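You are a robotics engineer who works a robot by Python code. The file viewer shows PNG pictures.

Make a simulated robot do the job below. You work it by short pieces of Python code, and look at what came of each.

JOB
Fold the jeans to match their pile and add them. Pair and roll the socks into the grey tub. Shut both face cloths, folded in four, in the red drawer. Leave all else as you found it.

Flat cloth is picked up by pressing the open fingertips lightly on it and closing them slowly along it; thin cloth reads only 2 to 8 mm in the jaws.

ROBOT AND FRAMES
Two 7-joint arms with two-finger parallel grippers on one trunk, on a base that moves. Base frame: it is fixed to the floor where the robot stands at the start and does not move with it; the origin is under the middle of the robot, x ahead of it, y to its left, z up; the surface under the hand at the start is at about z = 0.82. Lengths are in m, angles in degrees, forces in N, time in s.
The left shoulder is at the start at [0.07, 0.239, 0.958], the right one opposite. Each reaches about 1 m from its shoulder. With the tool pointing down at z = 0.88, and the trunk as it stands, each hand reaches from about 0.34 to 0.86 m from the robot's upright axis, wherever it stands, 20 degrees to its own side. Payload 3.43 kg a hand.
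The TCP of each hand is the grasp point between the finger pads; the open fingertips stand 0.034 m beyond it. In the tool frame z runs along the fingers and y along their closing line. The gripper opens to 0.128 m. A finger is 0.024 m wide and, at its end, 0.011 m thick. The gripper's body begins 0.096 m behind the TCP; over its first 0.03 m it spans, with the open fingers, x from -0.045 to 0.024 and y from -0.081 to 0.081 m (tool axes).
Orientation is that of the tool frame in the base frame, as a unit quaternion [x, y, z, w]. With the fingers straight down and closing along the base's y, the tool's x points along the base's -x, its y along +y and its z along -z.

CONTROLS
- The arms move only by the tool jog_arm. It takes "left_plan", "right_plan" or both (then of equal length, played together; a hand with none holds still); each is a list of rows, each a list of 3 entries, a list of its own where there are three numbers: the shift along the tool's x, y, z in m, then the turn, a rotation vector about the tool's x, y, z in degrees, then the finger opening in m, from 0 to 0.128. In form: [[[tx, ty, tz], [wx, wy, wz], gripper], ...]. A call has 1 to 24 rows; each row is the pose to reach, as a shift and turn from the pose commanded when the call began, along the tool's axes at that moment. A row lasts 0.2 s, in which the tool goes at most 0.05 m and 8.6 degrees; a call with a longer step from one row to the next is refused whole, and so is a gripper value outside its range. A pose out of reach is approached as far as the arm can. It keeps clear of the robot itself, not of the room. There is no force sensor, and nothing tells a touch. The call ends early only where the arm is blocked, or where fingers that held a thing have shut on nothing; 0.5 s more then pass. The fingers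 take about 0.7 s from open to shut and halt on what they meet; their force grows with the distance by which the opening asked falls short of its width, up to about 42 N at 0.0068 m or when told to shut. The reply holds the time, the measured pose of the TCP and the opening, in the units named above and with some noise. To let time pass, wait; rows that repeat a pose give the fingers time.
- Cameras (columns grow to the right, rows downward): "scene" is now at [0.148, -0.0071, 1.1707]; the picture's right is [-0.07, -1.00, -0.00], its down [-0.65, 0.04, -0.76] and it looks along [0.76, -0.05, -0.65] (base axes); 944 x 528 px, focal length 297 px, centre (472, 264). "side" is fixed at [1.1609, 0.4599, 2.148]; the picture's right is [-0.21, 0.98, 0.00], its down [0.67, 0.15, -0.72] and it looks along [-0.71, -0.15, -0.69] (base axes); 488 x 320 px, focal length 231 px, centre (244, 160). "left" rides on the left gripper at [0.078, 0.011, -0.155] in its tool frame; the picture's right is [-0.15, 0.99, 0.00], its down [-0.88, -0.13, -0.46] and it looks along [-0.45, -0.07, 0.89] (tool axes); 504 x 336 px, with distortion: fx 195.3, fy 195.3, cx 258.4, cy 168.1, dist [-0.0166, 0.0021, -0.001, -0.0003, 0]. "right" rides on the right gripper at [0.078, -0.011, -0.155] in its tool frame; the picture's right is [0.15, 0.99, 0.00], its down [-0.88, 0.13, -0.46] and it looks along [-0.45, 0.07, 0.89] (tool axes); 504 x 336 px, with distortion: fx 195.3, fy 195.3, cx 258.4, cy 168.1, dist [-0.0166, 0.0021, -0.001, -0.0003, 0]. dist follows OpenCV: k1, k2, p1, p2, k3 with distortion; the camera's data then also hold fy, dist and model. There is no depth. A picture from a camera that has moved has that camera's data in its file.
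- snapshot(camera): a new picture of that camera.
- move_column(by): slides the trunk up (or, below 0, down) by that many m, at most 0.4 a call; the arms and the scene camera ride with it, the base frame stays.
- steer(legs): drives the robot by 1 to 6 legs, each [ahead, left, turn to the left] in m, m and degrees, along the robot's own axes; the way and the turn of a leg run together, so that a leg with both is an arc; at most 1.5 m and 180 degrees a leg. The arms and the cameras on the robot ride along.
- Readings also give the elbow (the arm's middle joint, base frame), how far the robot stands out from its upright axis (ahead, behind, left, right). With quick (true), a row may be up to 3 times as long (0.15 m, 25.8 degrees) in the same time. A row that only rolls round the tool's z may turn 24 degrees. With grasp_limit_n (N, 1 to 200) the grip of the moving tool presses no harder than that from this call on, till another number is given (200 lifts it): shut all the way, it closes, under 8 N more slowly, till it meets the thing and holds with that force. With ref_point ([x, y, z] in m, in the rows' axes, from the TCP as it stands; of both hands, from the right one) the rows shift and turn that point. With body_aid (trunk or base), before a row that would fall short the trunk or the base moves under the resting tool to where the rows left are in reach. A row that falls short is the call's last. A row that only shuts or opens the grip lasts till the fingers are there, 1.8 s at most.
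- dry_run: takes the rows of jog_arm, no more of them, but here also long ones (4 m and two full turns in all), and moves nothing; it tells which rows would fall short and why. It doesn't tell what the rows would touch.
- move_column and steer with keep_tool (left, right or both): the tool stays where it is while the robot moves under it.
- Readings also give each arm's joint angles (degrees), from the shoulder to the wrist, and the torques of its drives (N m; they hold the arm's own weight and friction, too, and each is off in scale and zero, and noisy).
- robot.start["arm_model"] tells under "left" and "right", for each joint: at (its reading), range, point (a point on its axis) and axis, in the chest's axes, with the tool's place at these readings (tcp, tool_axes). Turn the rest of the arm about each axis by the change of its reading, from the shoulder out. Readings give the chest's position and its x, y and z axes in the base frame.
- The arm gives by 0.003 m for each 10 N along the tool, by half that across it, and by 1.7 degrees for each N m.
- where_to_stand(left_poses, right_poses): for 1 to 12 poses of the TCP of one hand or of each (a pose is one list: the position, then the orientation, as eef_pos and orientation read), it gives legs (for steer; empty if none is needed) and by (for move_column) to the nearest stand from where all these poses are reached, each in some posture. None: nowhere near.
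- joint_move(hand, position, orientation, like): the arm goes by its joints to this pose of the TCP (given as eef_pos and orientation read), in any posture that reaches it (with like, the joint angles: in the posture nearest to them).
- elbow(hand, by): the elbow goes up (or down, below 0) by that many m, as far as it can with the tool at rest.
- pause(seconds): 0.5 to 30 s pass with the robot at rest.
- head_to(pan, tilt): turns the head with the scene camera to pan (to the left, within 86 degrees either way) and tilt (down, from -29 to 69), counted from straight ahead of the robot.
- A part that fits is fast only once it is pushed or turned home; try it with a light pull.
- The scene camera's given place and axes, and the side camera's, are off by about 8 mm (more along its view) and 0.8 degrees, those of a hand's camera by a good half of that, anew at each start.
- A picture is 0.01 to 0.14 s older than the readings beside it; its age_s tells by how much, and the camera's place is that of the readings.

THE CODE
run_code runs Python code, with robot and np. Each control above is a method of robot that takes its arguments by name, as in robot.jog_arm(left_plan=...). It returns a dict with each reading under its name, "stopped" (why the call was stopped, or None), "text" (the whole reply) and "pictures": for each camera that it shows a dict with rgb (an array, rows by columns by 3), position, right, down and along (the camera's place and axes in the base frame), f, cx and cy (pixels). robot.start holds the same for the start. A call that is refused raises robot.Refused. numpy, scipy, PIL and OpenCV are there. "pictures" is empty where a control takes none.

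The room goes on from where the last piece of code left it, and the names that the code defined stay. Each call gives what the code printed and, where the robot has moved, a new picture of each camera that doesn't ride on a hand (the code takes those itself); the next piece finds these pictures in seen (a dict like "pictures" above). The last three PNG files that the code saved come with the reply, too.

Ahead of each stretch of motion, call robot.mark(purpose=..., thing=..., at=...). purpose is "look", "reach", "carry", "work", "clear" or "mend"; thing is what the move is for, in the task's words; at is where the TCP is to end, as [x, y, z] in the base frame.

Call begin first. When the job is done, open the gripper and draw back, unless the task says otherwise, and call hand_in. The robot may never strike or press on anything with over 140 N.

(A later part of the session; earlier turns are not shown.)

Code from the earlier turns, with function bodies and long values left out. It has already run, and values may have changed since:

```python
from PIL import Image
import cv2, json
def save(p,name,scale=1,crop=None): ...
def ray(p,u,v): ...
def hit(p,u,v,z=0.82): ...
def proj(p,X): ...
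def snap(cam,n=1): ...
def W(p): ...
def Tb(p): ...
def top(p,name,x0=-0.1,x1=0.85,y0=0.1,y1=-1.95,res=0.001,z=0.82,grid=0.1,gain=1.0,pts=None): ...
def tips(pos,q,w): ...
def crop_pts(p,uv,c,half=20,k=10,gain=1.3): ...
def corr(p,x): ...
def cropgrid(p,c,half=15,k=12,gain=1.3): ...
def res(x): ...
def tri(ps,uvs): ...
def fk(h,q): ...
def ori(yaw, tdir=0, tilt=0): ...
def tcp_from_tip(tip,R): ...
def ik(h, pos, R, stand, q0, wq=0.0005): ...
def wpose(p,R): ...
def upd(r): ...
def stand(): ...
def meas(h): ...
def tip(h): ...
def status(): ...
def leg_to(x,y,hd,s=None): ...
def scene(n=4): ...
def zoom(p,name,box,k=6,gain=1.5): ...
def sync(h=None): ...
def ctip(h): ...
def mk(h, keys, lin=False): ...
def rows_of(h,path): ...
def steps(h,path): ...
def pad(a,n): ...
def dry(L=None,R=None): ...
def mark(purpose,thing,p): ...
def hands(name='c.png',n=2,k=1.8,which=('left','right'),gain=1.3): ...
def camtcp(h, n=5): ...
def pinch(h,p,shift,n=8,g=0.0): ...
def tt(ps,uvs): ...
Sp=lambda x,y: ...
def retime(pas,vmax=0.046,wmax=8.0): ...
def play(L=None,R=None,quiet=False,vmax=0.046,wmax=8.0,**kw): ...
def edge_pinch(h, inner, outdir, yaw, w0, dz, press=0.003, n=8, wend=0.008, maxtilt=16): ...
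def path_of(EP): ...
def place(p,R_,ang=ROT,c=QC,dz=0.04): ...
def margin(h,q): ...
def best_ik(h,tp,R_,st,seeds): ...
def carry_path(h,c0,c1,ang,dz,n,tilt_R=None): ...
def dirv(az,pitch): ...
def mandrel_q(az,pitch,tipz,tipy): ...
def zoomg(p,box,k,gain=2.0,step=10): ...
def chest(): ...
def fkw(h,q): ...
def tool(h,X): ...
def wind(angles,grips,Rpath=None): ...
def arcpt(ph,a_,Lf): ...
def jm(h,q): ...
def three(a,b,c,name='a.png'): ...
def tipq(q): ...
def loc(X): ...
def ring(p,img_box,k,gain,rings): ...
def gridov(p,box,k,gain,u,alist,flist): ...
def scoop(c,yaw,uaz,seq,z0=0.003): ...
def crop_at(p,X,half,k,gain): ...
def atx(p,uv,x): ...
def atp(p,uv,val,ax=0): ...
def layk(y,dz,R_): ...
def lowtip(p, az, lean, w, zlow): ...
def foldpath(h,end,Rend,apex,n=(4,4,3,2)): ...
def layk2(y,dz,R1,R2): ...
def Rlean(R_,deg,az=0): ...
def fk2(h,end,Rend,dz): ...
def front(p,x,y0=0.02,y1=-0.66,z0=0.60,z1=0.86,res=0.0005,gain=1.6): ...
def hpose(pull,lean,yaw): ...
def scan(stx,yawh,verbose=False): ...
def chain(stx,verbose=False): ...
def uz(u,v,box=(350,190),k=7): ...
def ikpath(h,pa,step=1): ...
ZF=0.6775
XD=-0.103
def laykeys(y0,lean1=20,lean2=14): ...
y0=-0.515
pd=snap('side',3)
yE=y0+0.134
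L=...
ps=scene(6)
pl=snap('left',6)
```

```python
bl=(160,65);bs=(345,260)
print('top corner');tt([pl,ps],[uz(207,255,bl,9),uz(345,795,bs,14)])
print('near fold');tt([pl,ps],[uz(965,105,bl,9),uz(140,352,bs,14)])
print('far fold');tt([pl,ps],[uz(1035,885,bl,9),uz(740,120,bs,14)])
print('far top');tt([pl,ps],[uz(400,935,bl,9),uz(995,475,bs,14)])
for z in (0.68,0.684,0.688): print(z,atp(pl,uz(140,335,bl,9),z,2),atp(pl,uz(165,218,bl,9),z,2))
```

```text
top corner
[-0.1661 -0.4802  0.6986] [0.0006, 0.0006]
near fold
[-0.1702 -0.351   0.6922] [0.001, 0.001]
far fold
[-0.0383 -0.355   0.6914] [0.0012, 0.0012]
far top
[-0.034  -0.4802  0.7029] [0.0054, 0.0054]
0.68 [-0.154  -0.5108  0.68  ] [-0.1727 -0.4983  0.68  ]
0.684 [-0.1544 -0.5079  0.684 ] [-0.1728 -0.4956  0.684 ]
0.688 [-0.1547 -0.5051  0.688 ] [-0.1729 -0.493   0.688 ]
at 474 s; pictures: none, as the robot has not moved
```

```python
EPT=edge_pinch('left',(0.361,-0.770),77,167,0.060,0.0125,press=0.001,n=8,wend=0.018,maxtilt=20)
hovT=EPT[0][0]+[0.001,0.004,0.055]
L1=mk('left',[(3,[-0.09,-0.39,0.875],None,None),(5,[0.05,-0.54,0.92],ori(175,-97,11),0.06),(6,[0.28,-0.70,0.912],ori(168,-103,10),0.06),(3,hovT,EPT[0][1],0.06)])
t=dry(L1,None)
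if 'every row' in t:
    mark('reach','teal face cloth',EPT[0][0])
    play(L1,None)
    ps=scene(2); pl=snap('left',3)
    im=zoom(pl,None,(0,0,504,336),3,1.5).copy()
    M,R_,w=EPT[0]
    for sy in (1,-1):
      for d in (0,0.011):
        for sx in (1,-1):
            p=M+R_.apply([sx*0.012,sy*(w/2+d),0]); uv=proj(pl,W(np.array([p])))[0][0]; cv2.circle(im,tuple(int(x) for x in (uv+0.5)*3),4,(255,0,0),1)
    Image.fromarray(im).save('a.png')
    top(pl,'b.png',x0=0.21,x1=0.51,y0=-0.63,y1=-0.93,res=0.0004,z=0.832,grid=0.02,gain=1.5,pts=[(0.361,-0.770)])
```

```text
left max step [0.051 1.176] rows 17
every row is in reach
t 479.0 stopped None stand [-0.217 -1.057 24.8    1.201] head [35.0, 49.9]
left tip [ 0.3684 -0.7372  0.8801] z [-0.04 -0.17 -0.99] x [-0.97  0.22  0.  ] w 0.0593 q [75.2, 17.5, -72.1, 76.9, 82.3, -96.2, 19.2] elbow [ 0.07 -0.55  1.1 ]
right tip [ 0.4264 -1.0931  1.0198] z [ 0.  0. -1.] x [-0.63  0.78  0.  ] w 0.0499 q [122.3, 49.2, -120.9, 108.4, -72.2, 78.7, -52.3] elbow [ 0.31 -1.41  1.35]
left tip-cmd [-0.0003 -0.     -0.0007] deg 0.28 tq [27.29, 0.52, 10.59, 1.65, 0.14, 0.1, 0.04]
at 479 s; pictures: scene, side, a.png, b.png
```

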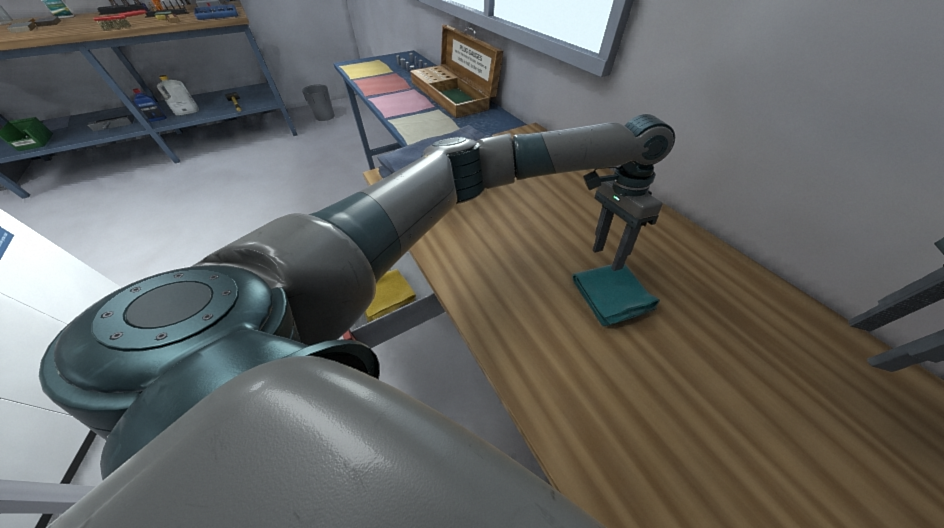

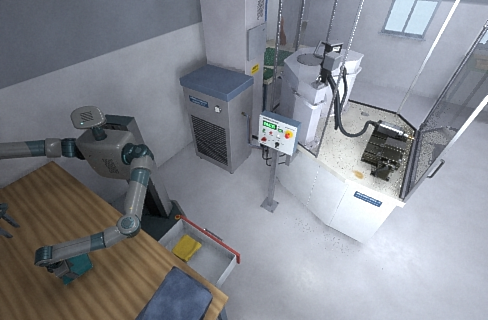

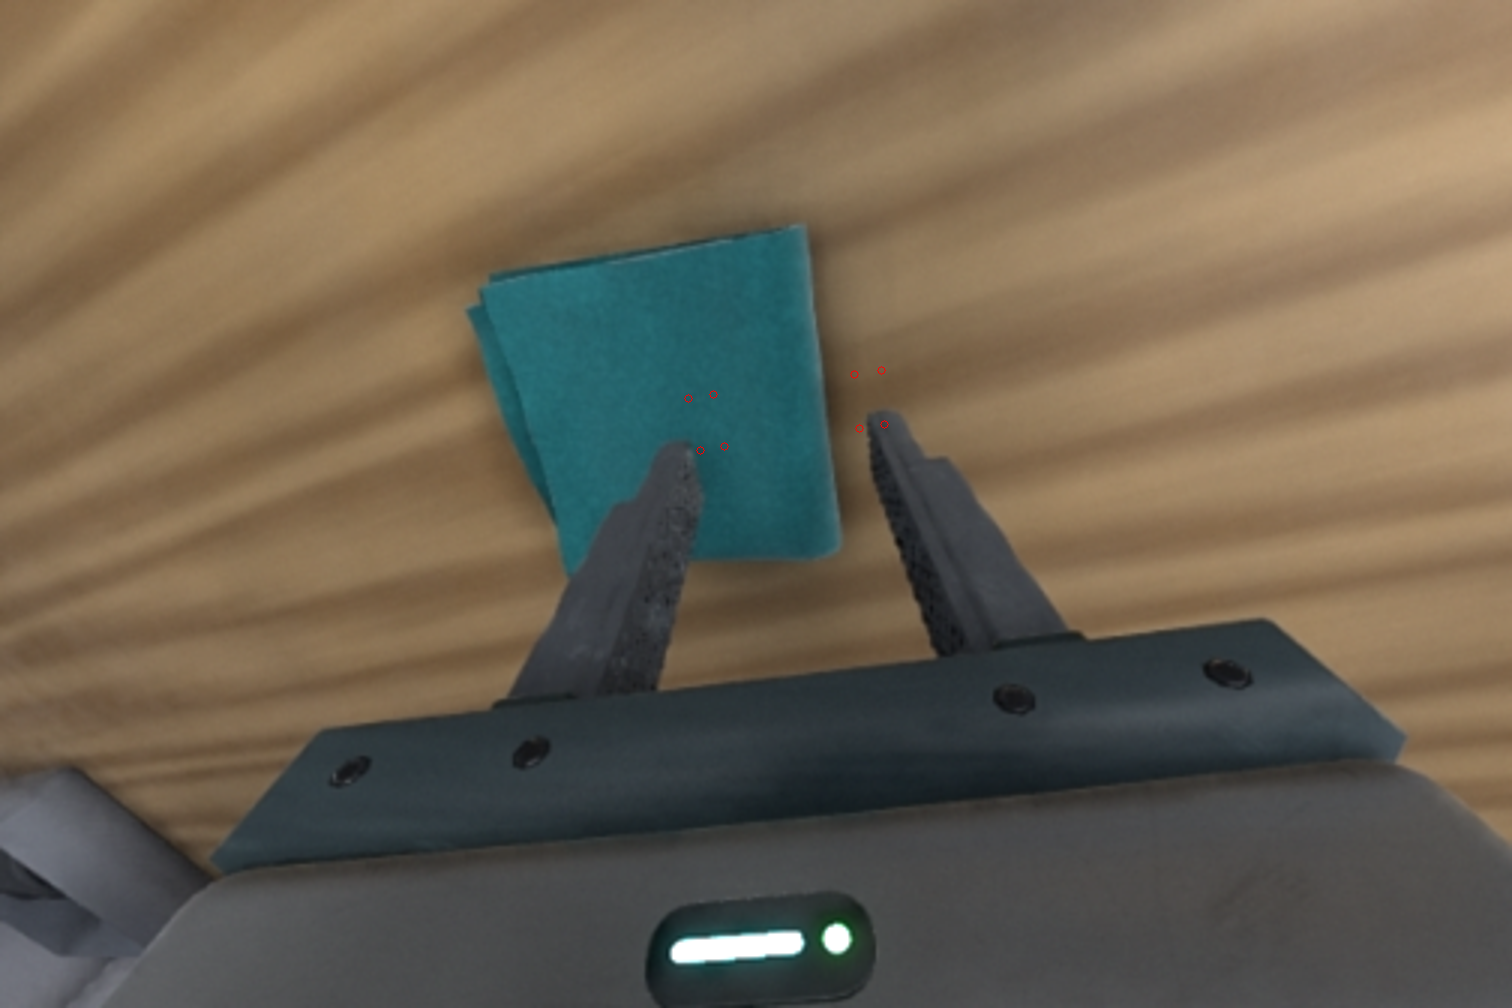

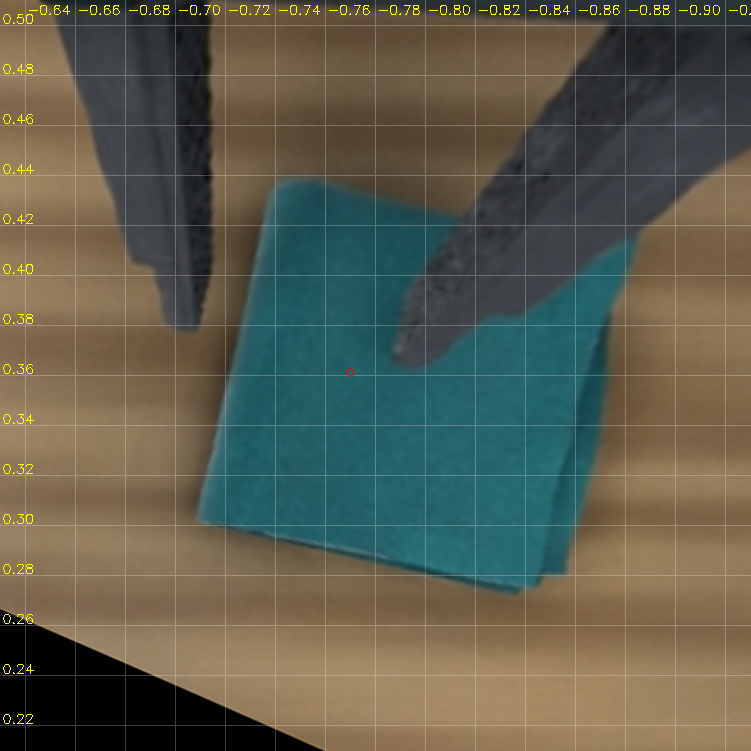

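```python
EPT=edge_pinch('left',(0.3595,-0.7665),77.5,167.5,0.060,0.012,press=0.001,n=8,wend=0.018,maxtilt=20)
M,R_,w=EPT[0]
play(mk('left',[(2,M+[0,0.001,0.015],R_,None),(2,M,None,None)]),None)
e=tip('left')-ctip('left')
if e[2]<0.004:
    play(path_of(EPT[1:]+[EPT[-1]]),None)
ps=scene(2); pl=snap('left',3)
zoom(pl,'a.png',(100,20,400,260),4,1.6); zoom(ps,'b.png',(520,170,720,340),5,1.6)
```

```text
t 480.1 stopped None stand [-0.217 -1.057 24.8    1.201] head [35.0, 49.9]
left tip [ 0.366  -0.7378  0.827 ] z [-0.04 -0.17 -0.98] x [-0.98  0.22  0.  ] w 0.0593 q [71.1, 17.3, -73.2, 75.6, 79.1, -92.5, 17.9] elbow [ 0.07 -0.55  1.07]
right tip [ 0.426  -1.0931  1.02  ] z [ 0.  0. -1.] x [-0.63  0.78  0.  ] w 0.0499 q [122.3, 49.2, -120.9, 108.4, -72.2, 78.7, -52.3] elbow [ 0.31 -1.41  1.35]
left tip-cmd [ 0.0001 -0.0002  0.0015] deg 0.26 tq [24.08, 0.09, 8.81, 1.63, 0.11, 0.38, 0.0]
t 482.5 stopped None stand [-0.217 -1.057 24.8    1.2  ] head [35.0, 49.9]
left tip [ 0.3623 -0.7576  0.8291] z [-0.07 -0.33 -0.94] x [-0.98  0.22 -0.  ] w 0.0148 q [69.5, 17.6, -70.5, 72.5, 86.4, -91.0, 13.9] elbow [ 0.06 -0.55  1.06]
right tip [ 0.4262 -1.093   1.02  ] z [ 0.  0. -1.] x [-0.63  0.78  0.  ] w 0.0499 q [122.4, 49.2, -120.9, 108.3, -72.1, 78.8, -52.3] elbow [ 0.31 -1.41  1.35]
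left tip-cmd [0.0009 0.0007 0.0016] deg 0.35 tq [24.69, -0.76, 7.82, 2.22, 0.37, 0.06, 0.13]
at 483 s; pictures: scene, side, a.png, b.png
```

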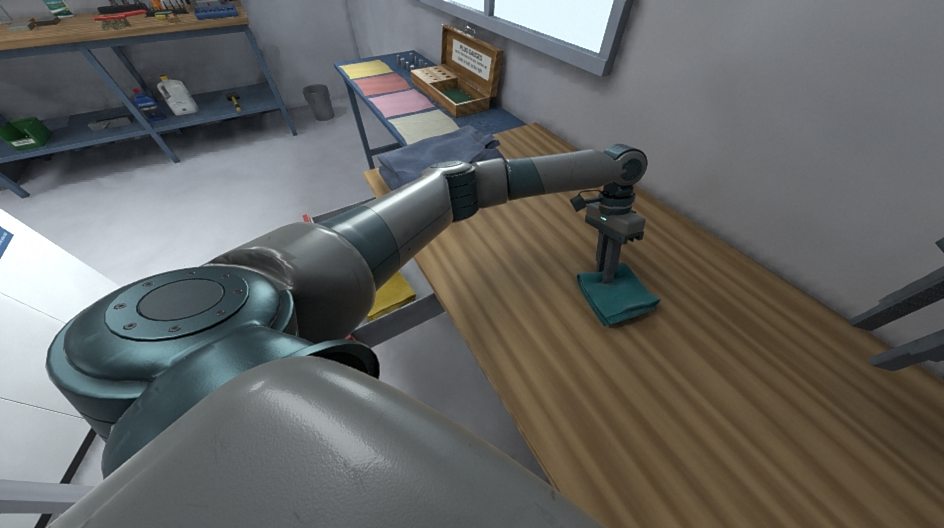

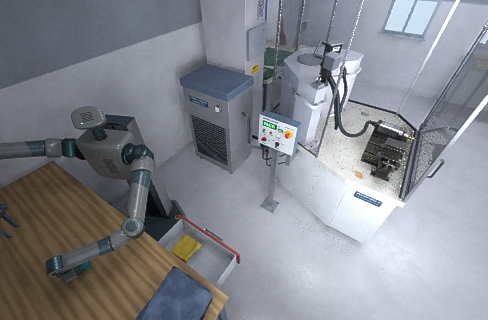

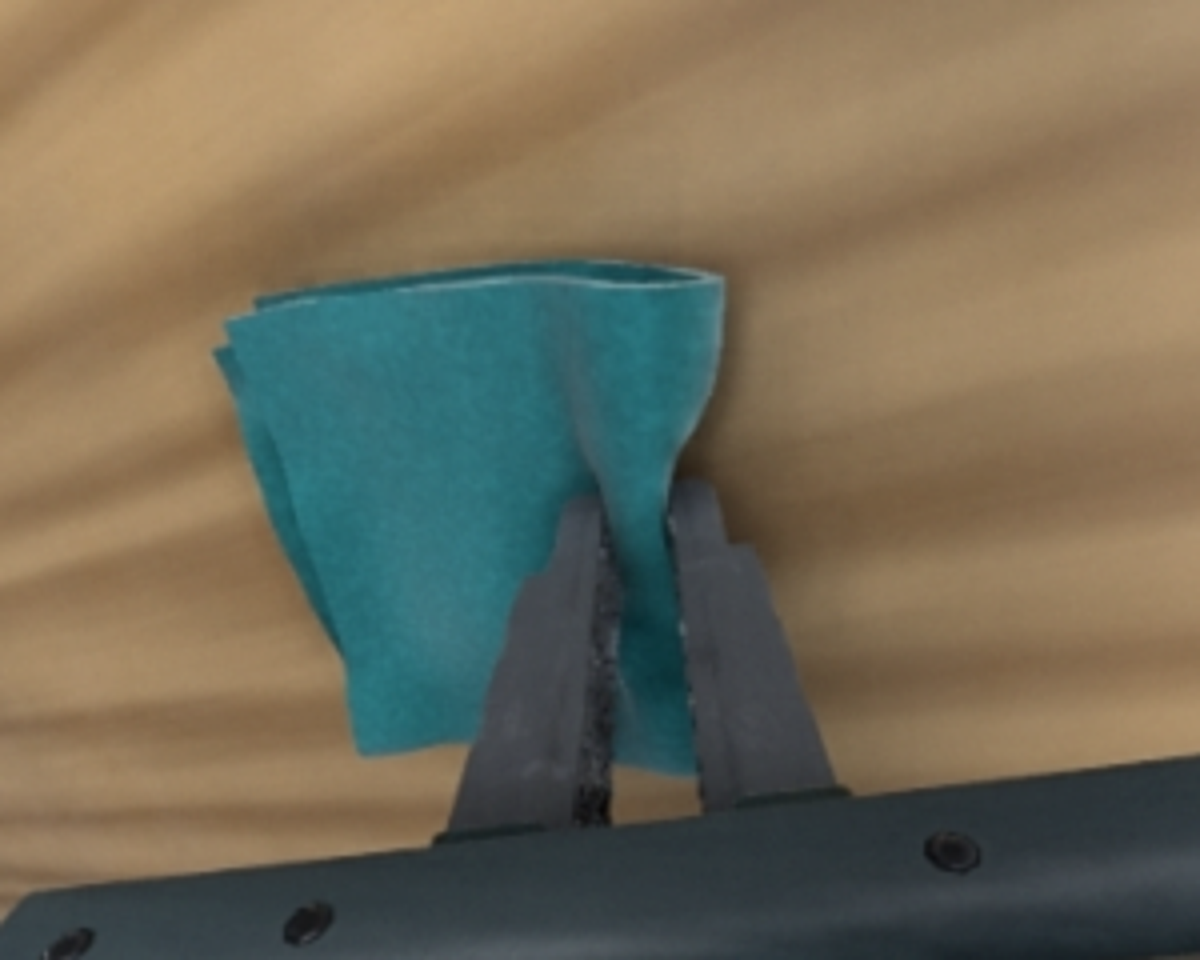

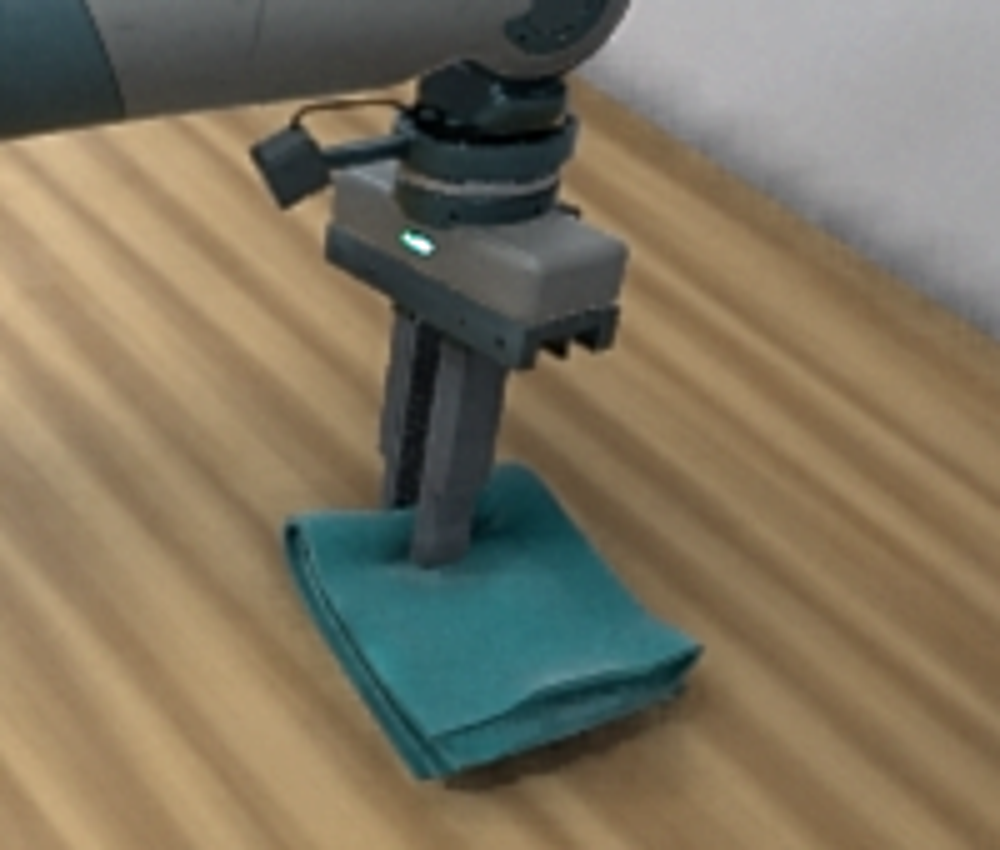

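```python
mark('carry','teal face cloth',[XD,-0.20,ZF+0.017])
L=mk('left',[(3,[0.361,-0.762,0.865],None,0.0),(3,[0.345,-0.75,0.93],None,0.0),(5,[0.23,-0.65,0.975],ori(174,-96,20),0.0)])
play(L,None)
ps=scene(2); pl=snap('left',3); pd=snap('side',3)
zoom(pl,'a.png',(100,20,400,260),4,1.6); zoom(ps,'b.png',(400,80,700,340),4,1.6); zoom(pd,'c.png',(40,200,180,310),7,1.2)
```

```text
t 486.0 stopped None stand [-0.217 -1.057 24.8    1.2  ] head [35.0, 49.9]
left tip [ 0.2289 -0.6506  0.9742] z [-0.04 -0.34 -0.94] x [-0.99  0.11 -0.  ] w 0.014 q [73.8, 40.6, -60.6, 99.1, 99.0, -101.3, 27.6] elbow [-0.06 -0.44  1.12]
right tip [ 0.4261 -1.0924  1.0199] z [-0.  0. -1.] x [-0.63  0.78  0.  ] w 0.0499 q [122.3, 49.2, -120.9, 108.3, -72.1, 78.7, -52.3] elbow [ 0.31 -1.41  1.35]
left tip-cmd [-0.0011 -0.0006 -0.0008] deg 0.29 tq [23.29, 3.27, 10.85, 0.99, 0.36, 0.32, 0.11]
at 487 s; pictures: scene, side, a.png, b.png, c.png
```

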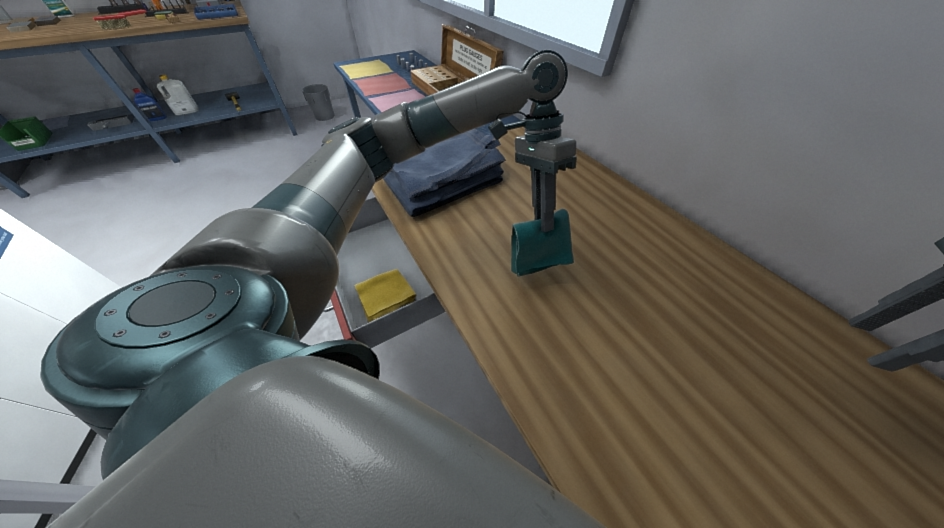

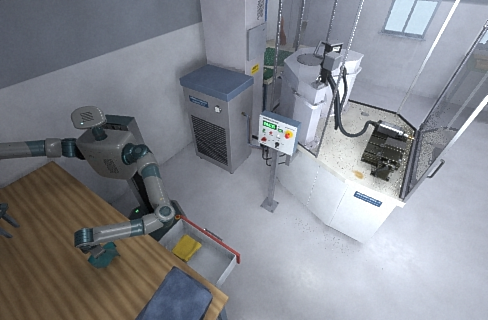

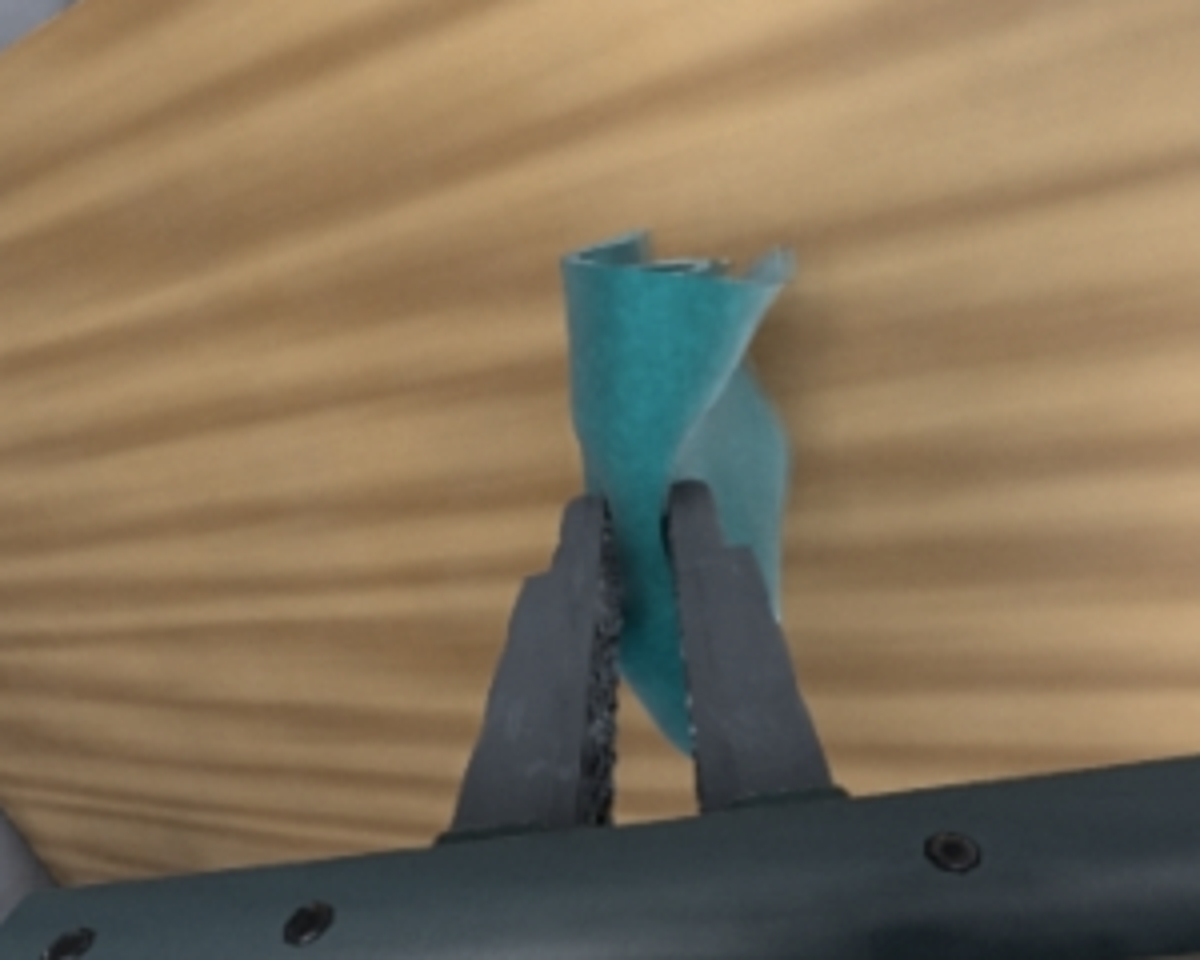

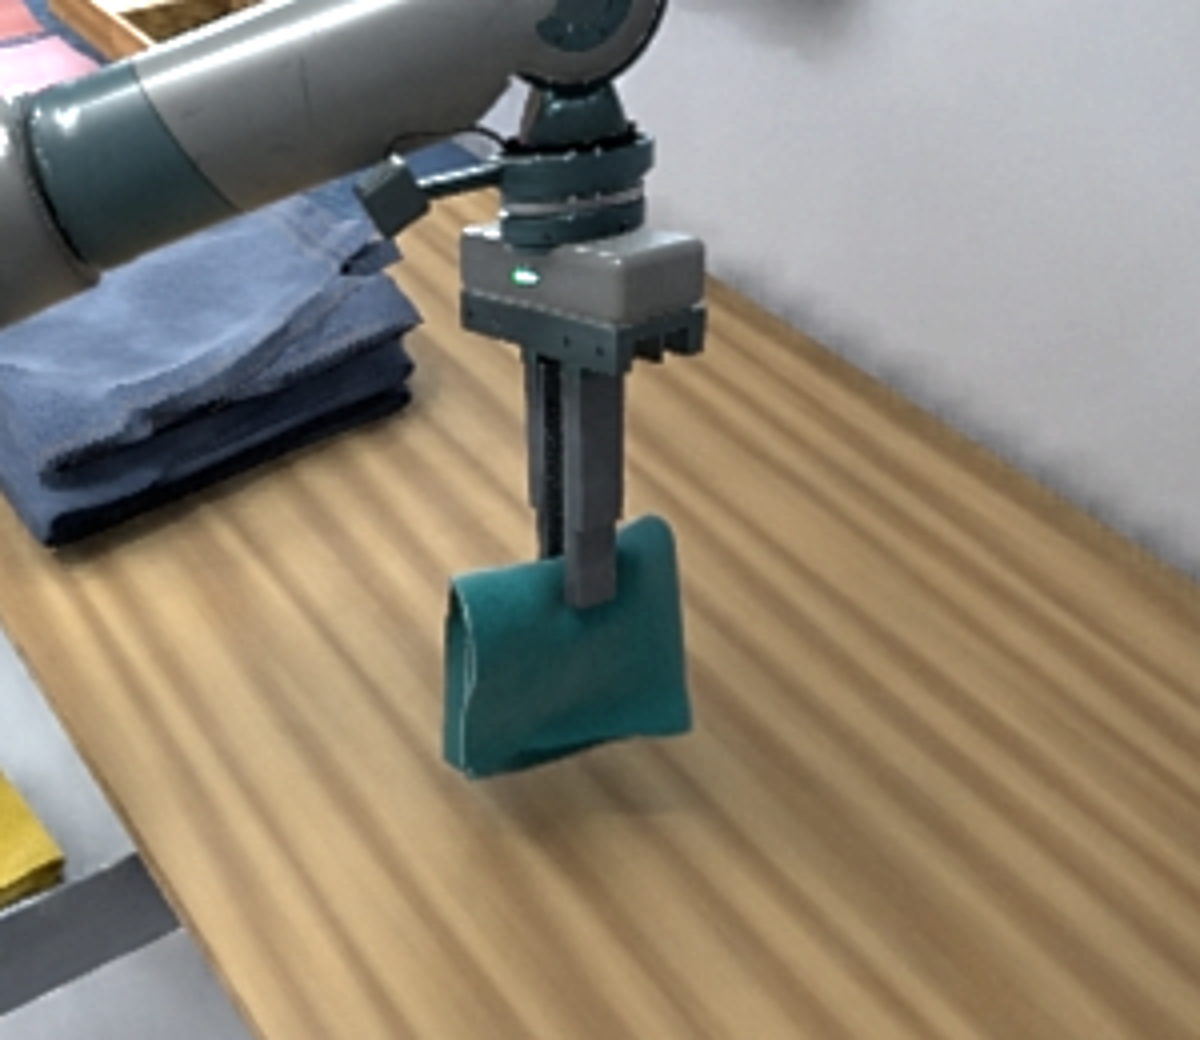

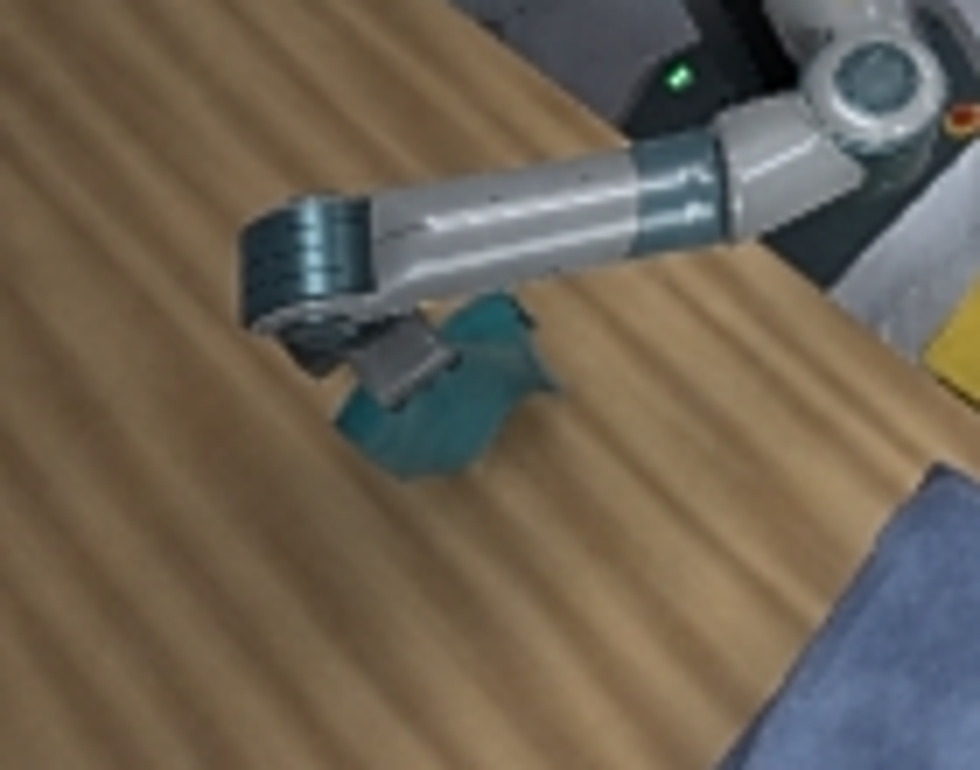

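```python
y0=-0.335
L=mk('left',[(5,[0.06,-0.555,0.972],ori(179,-91,20),0.0),(5,[-0.085,-0.44,0.963],ori(180,-90,20),0.0),(4,[XD,-0.355,0.895],None,0.0),(4,[XD,y0,ZF+0.148],None,0.0)])
t=dry(L,None)
if 'every row' in t:
    r=play(L,None)
    if not r['stopped']:
        pl0=snap('left',1)
        L=mk('left',[(2,[XD,y0+0.004,ZF+0.13],None,0.0),(2,[XD,y0+0.038,ZF+0.112],None,0.0),(2,[XD,y0+0.078,ZF+0.09],None,0.0),(2,[XD,y0+0.104,ZF+0.066],ori(180,-90,17),0.0)])
        if 'every row' in dry(L,None): play(L,None)
    ps=scene(2); pl=snap('left',3); pd=snap('side',3)
    zoom(pl,'a.png',(60,0,460,280),3,1.5); zoom(ps,'b.png',(260,150,500,380),4,1.5); zoom(pd,'c.png',(120,190,260,310),7,1.2)
```

```text
left max step [0.043 1.   ] rows 18
every row is in reach
t 493.3 stopped None stand [-0.217 -1.057 24.8    1.199] head [35.0, 49.9]
left tip [-0.1033 -0.3356  0.825 ] z [ 0.   -0.34 -0.94] x [-1.  0. -0.] w 0.0133 q [46.1, 86.8, -62.0, 88.7, 106.7, -82.4, -27.1] elbow [-0.39 -0.4   1.17]
right tip [ 0.4255 -1.0914  1.0203] z [ 0.  0. -1.] x [-0.63  0.78  0.  ] w 0.0499 q [122.2, 49.1, -120.9, 108.0, -72.0, 78.8, -52.5] elbow [ 0.31 -1.41  1.35]
left tip-cmd [-0.0003 -0.0006 -0.0005] deg 0.19 tq [10.34, 16.47, 10.83, -0.58, 0.26, -0.34, 0.07]
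left max step [0.023 1.5  ] rows 8
every row is in reach
t 495.8 stopped None stand [-0.217 -1.057 24.8    1.2  ] head [35.0, 49.9]
left tip [-0.1037 -0.2316  0.7433] z [-0.   -0.3  -0.95] x [-1. -0.  0.] w 0.0133 q [48.8, 74.1, -66.0, 58.6, 101.8, -82.9, -45.4] elbow [-0.32 -0.39  1.11]
right tip [ 0.4254 -1.0913  1.0204] z [ 0.  0. -1.] x [-0.63  0.78  0.  ] w 0.0499 q [122.2, 49.1, -120.9, 108.1, -72.1, 78.7, -52.5] elbow [ 0.31 -1.41  1.35]
left tip-cmd [-0.0007 -0.0006 -0.0002] deg 0.37 tq [12.82, 17.1, 8.92, -0.49, 0.05, -0.19, 0.1]
at 496 s; pictures: scene, side, a.png, b.png, c.png
```

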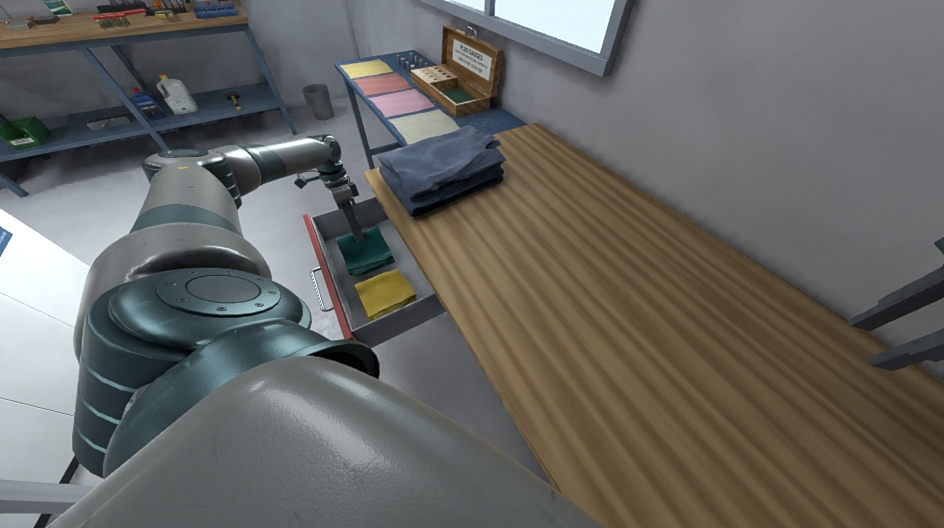

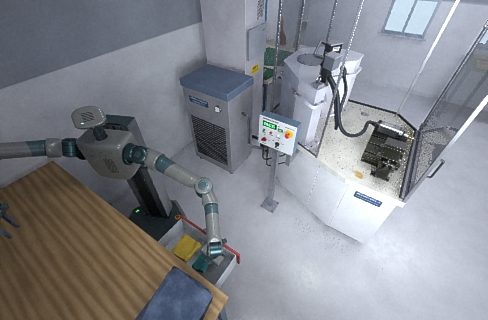

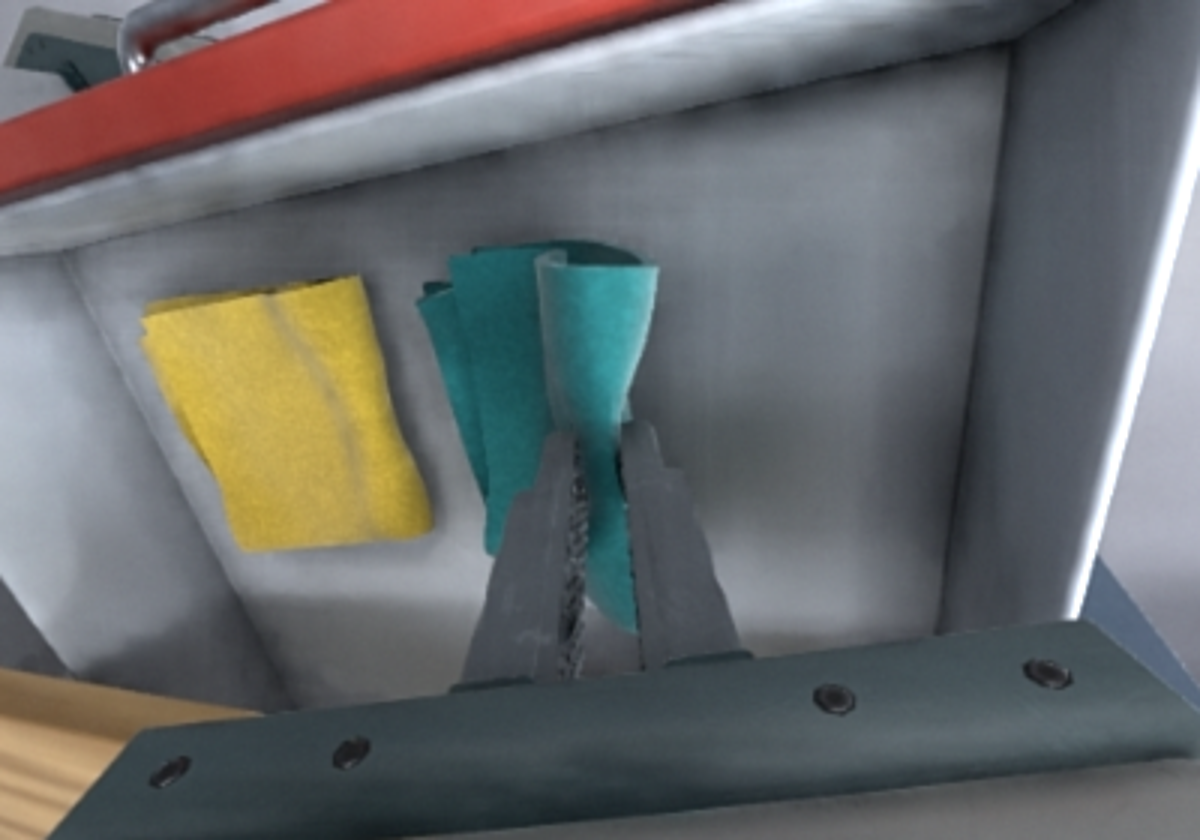

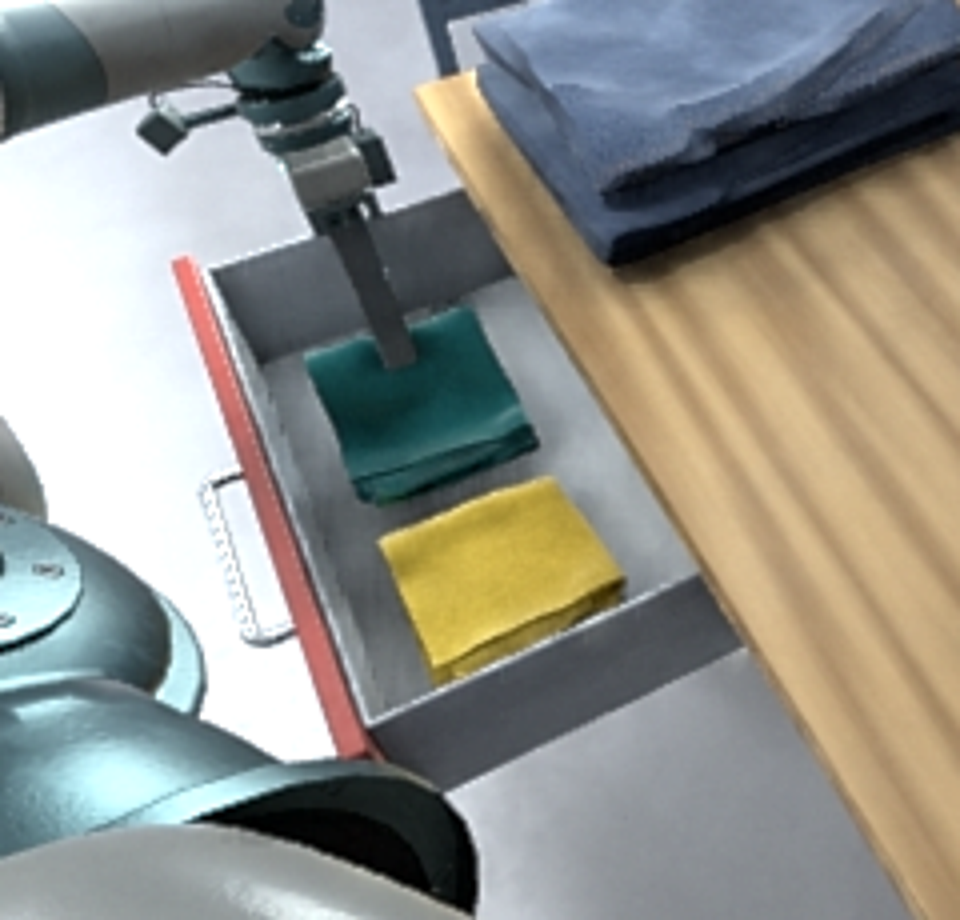

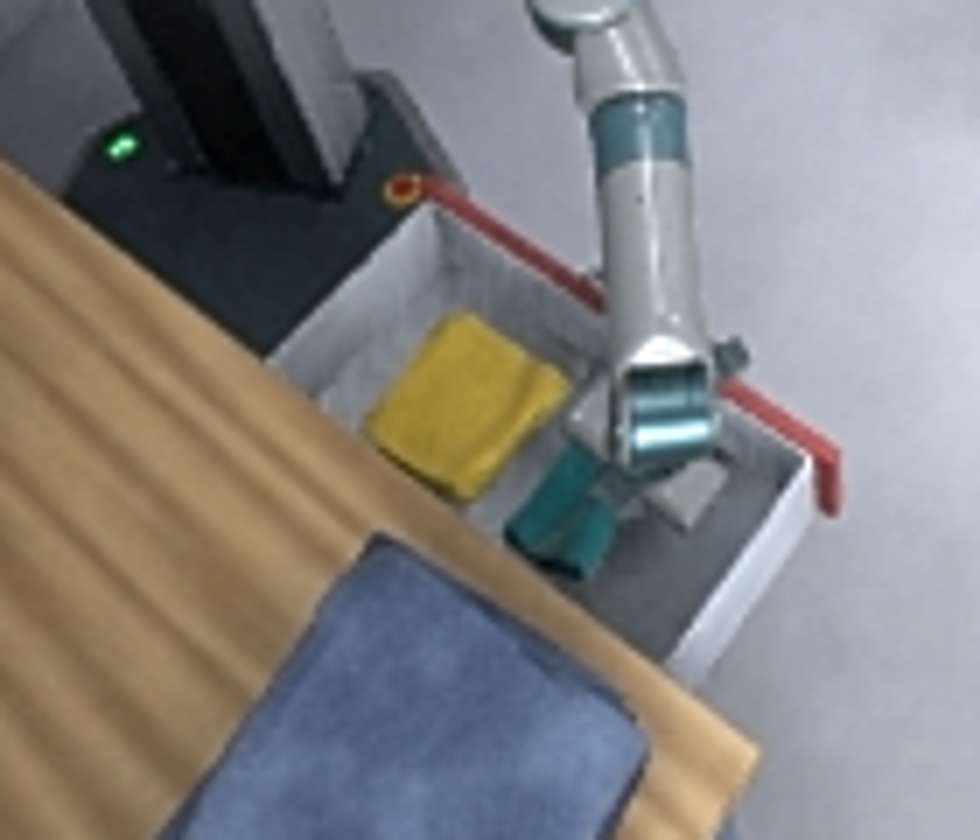

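```python
yE=y0+0.133
L=mk('left',[(2,[XD,y0+0.123,ZF+0.038],ori(180,-90,15),0.0),(3,[XD,yE,ZF+0.016],ori(180,-90,13),0.0)])
if 'every row' in dry(L,None):
    play(L,None)
    mark('clear','teal face cloth',[XD,yE+0.02,ZF+0.12])
    L=mk('left',[(1,[XD,yE+0.004,ZF+0.017],None,0.022),(3,[XD,yE+0.019,ZF+0.022],ori(180,-90,9),0.052),(2,[XD,yE+0.026,ZF+0.045],ori(180,-90,6),0.054),(3,[XD-0.01,yE-0.005,ZF+0.13],ori(176,-90,3),0.05)])
    play(L,None)
ps=scene(4); pl=snap('left',4)
zoom(pl,'a.png',(40,0,440,280),3,1.5); zoom(ps,'b.png',(310,200,450,340),7,1.6)
top(pl,'c.png',x0=-0.23,x1=0.03,y0=-0.09,y1=-0.58,res=0.0004,z=ZF+0.012,grid=0.02,gain=1.4)
```

```text
left max step [0.019 1.   ] rows 5
every row is in reach
t 497.4 stopped None stand [-0.217 -1.057 24.8    1.2  ] head [35.0, 49.9]
left tip [-0.1033 -0.2025  0.6934] z [-0.   -0.23 -0.97] x [-1. -0.  0.] w 0.0125 q [46.8, 68.9, -65.8, 49.2, 98.7, -77.6, -50.4] elbow [-0.29 -0.4   1.09]
right tip [ 0.4255 -1.0915  1.0204] z [ 0.  0. -1.] x [-0.63  0.78  0.  ] w 0.0499 q [122.2, 49.1, -120.9, 108.1, -72.1, 78.7, -52.4] elbow [ 0.31 -1.41  1.35]
left tip-cmd [-0.0003 -0.0005 -0.0001] deg 0.25 tq [13.26, 17.31, 7.89, -1.47, -0.02, -0.21, 0.05]
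t 499.8 stopped None stand [-0.217 -1.057 24.8    1.2  ] head [35.0, 49.9]
left tip [-0.1134 -0.2082  0.807 ] z [-0.   -0.05 -1.  ] x [-1.    0.07  0.  ] w 0.0519 q [49.3, 83.9, -63.3, 77.4, 91.4, -77.2, -36.7] elbow [-0.37 -0.4   1.16]
right tip [ 0.4256 -1.0915  1.0203] z [ 0.  0. -1.] x [-0.63  0.78  0.  ] w 0.0499 q [122.2, 49.1, -120.9, 108.0, -72.1, 78.7, -52.5] elbow [ 0.31 -1.41  1.35]
left tip-cmd [-0.0004 -0.0012 -0.0005] deg 0.26 tq [11.13, 16.2, 10.41, -1.05, -0.01, -0.1, 0.06]
at 500 s; pictures: scene, side, a.png, b.png, c.png
```

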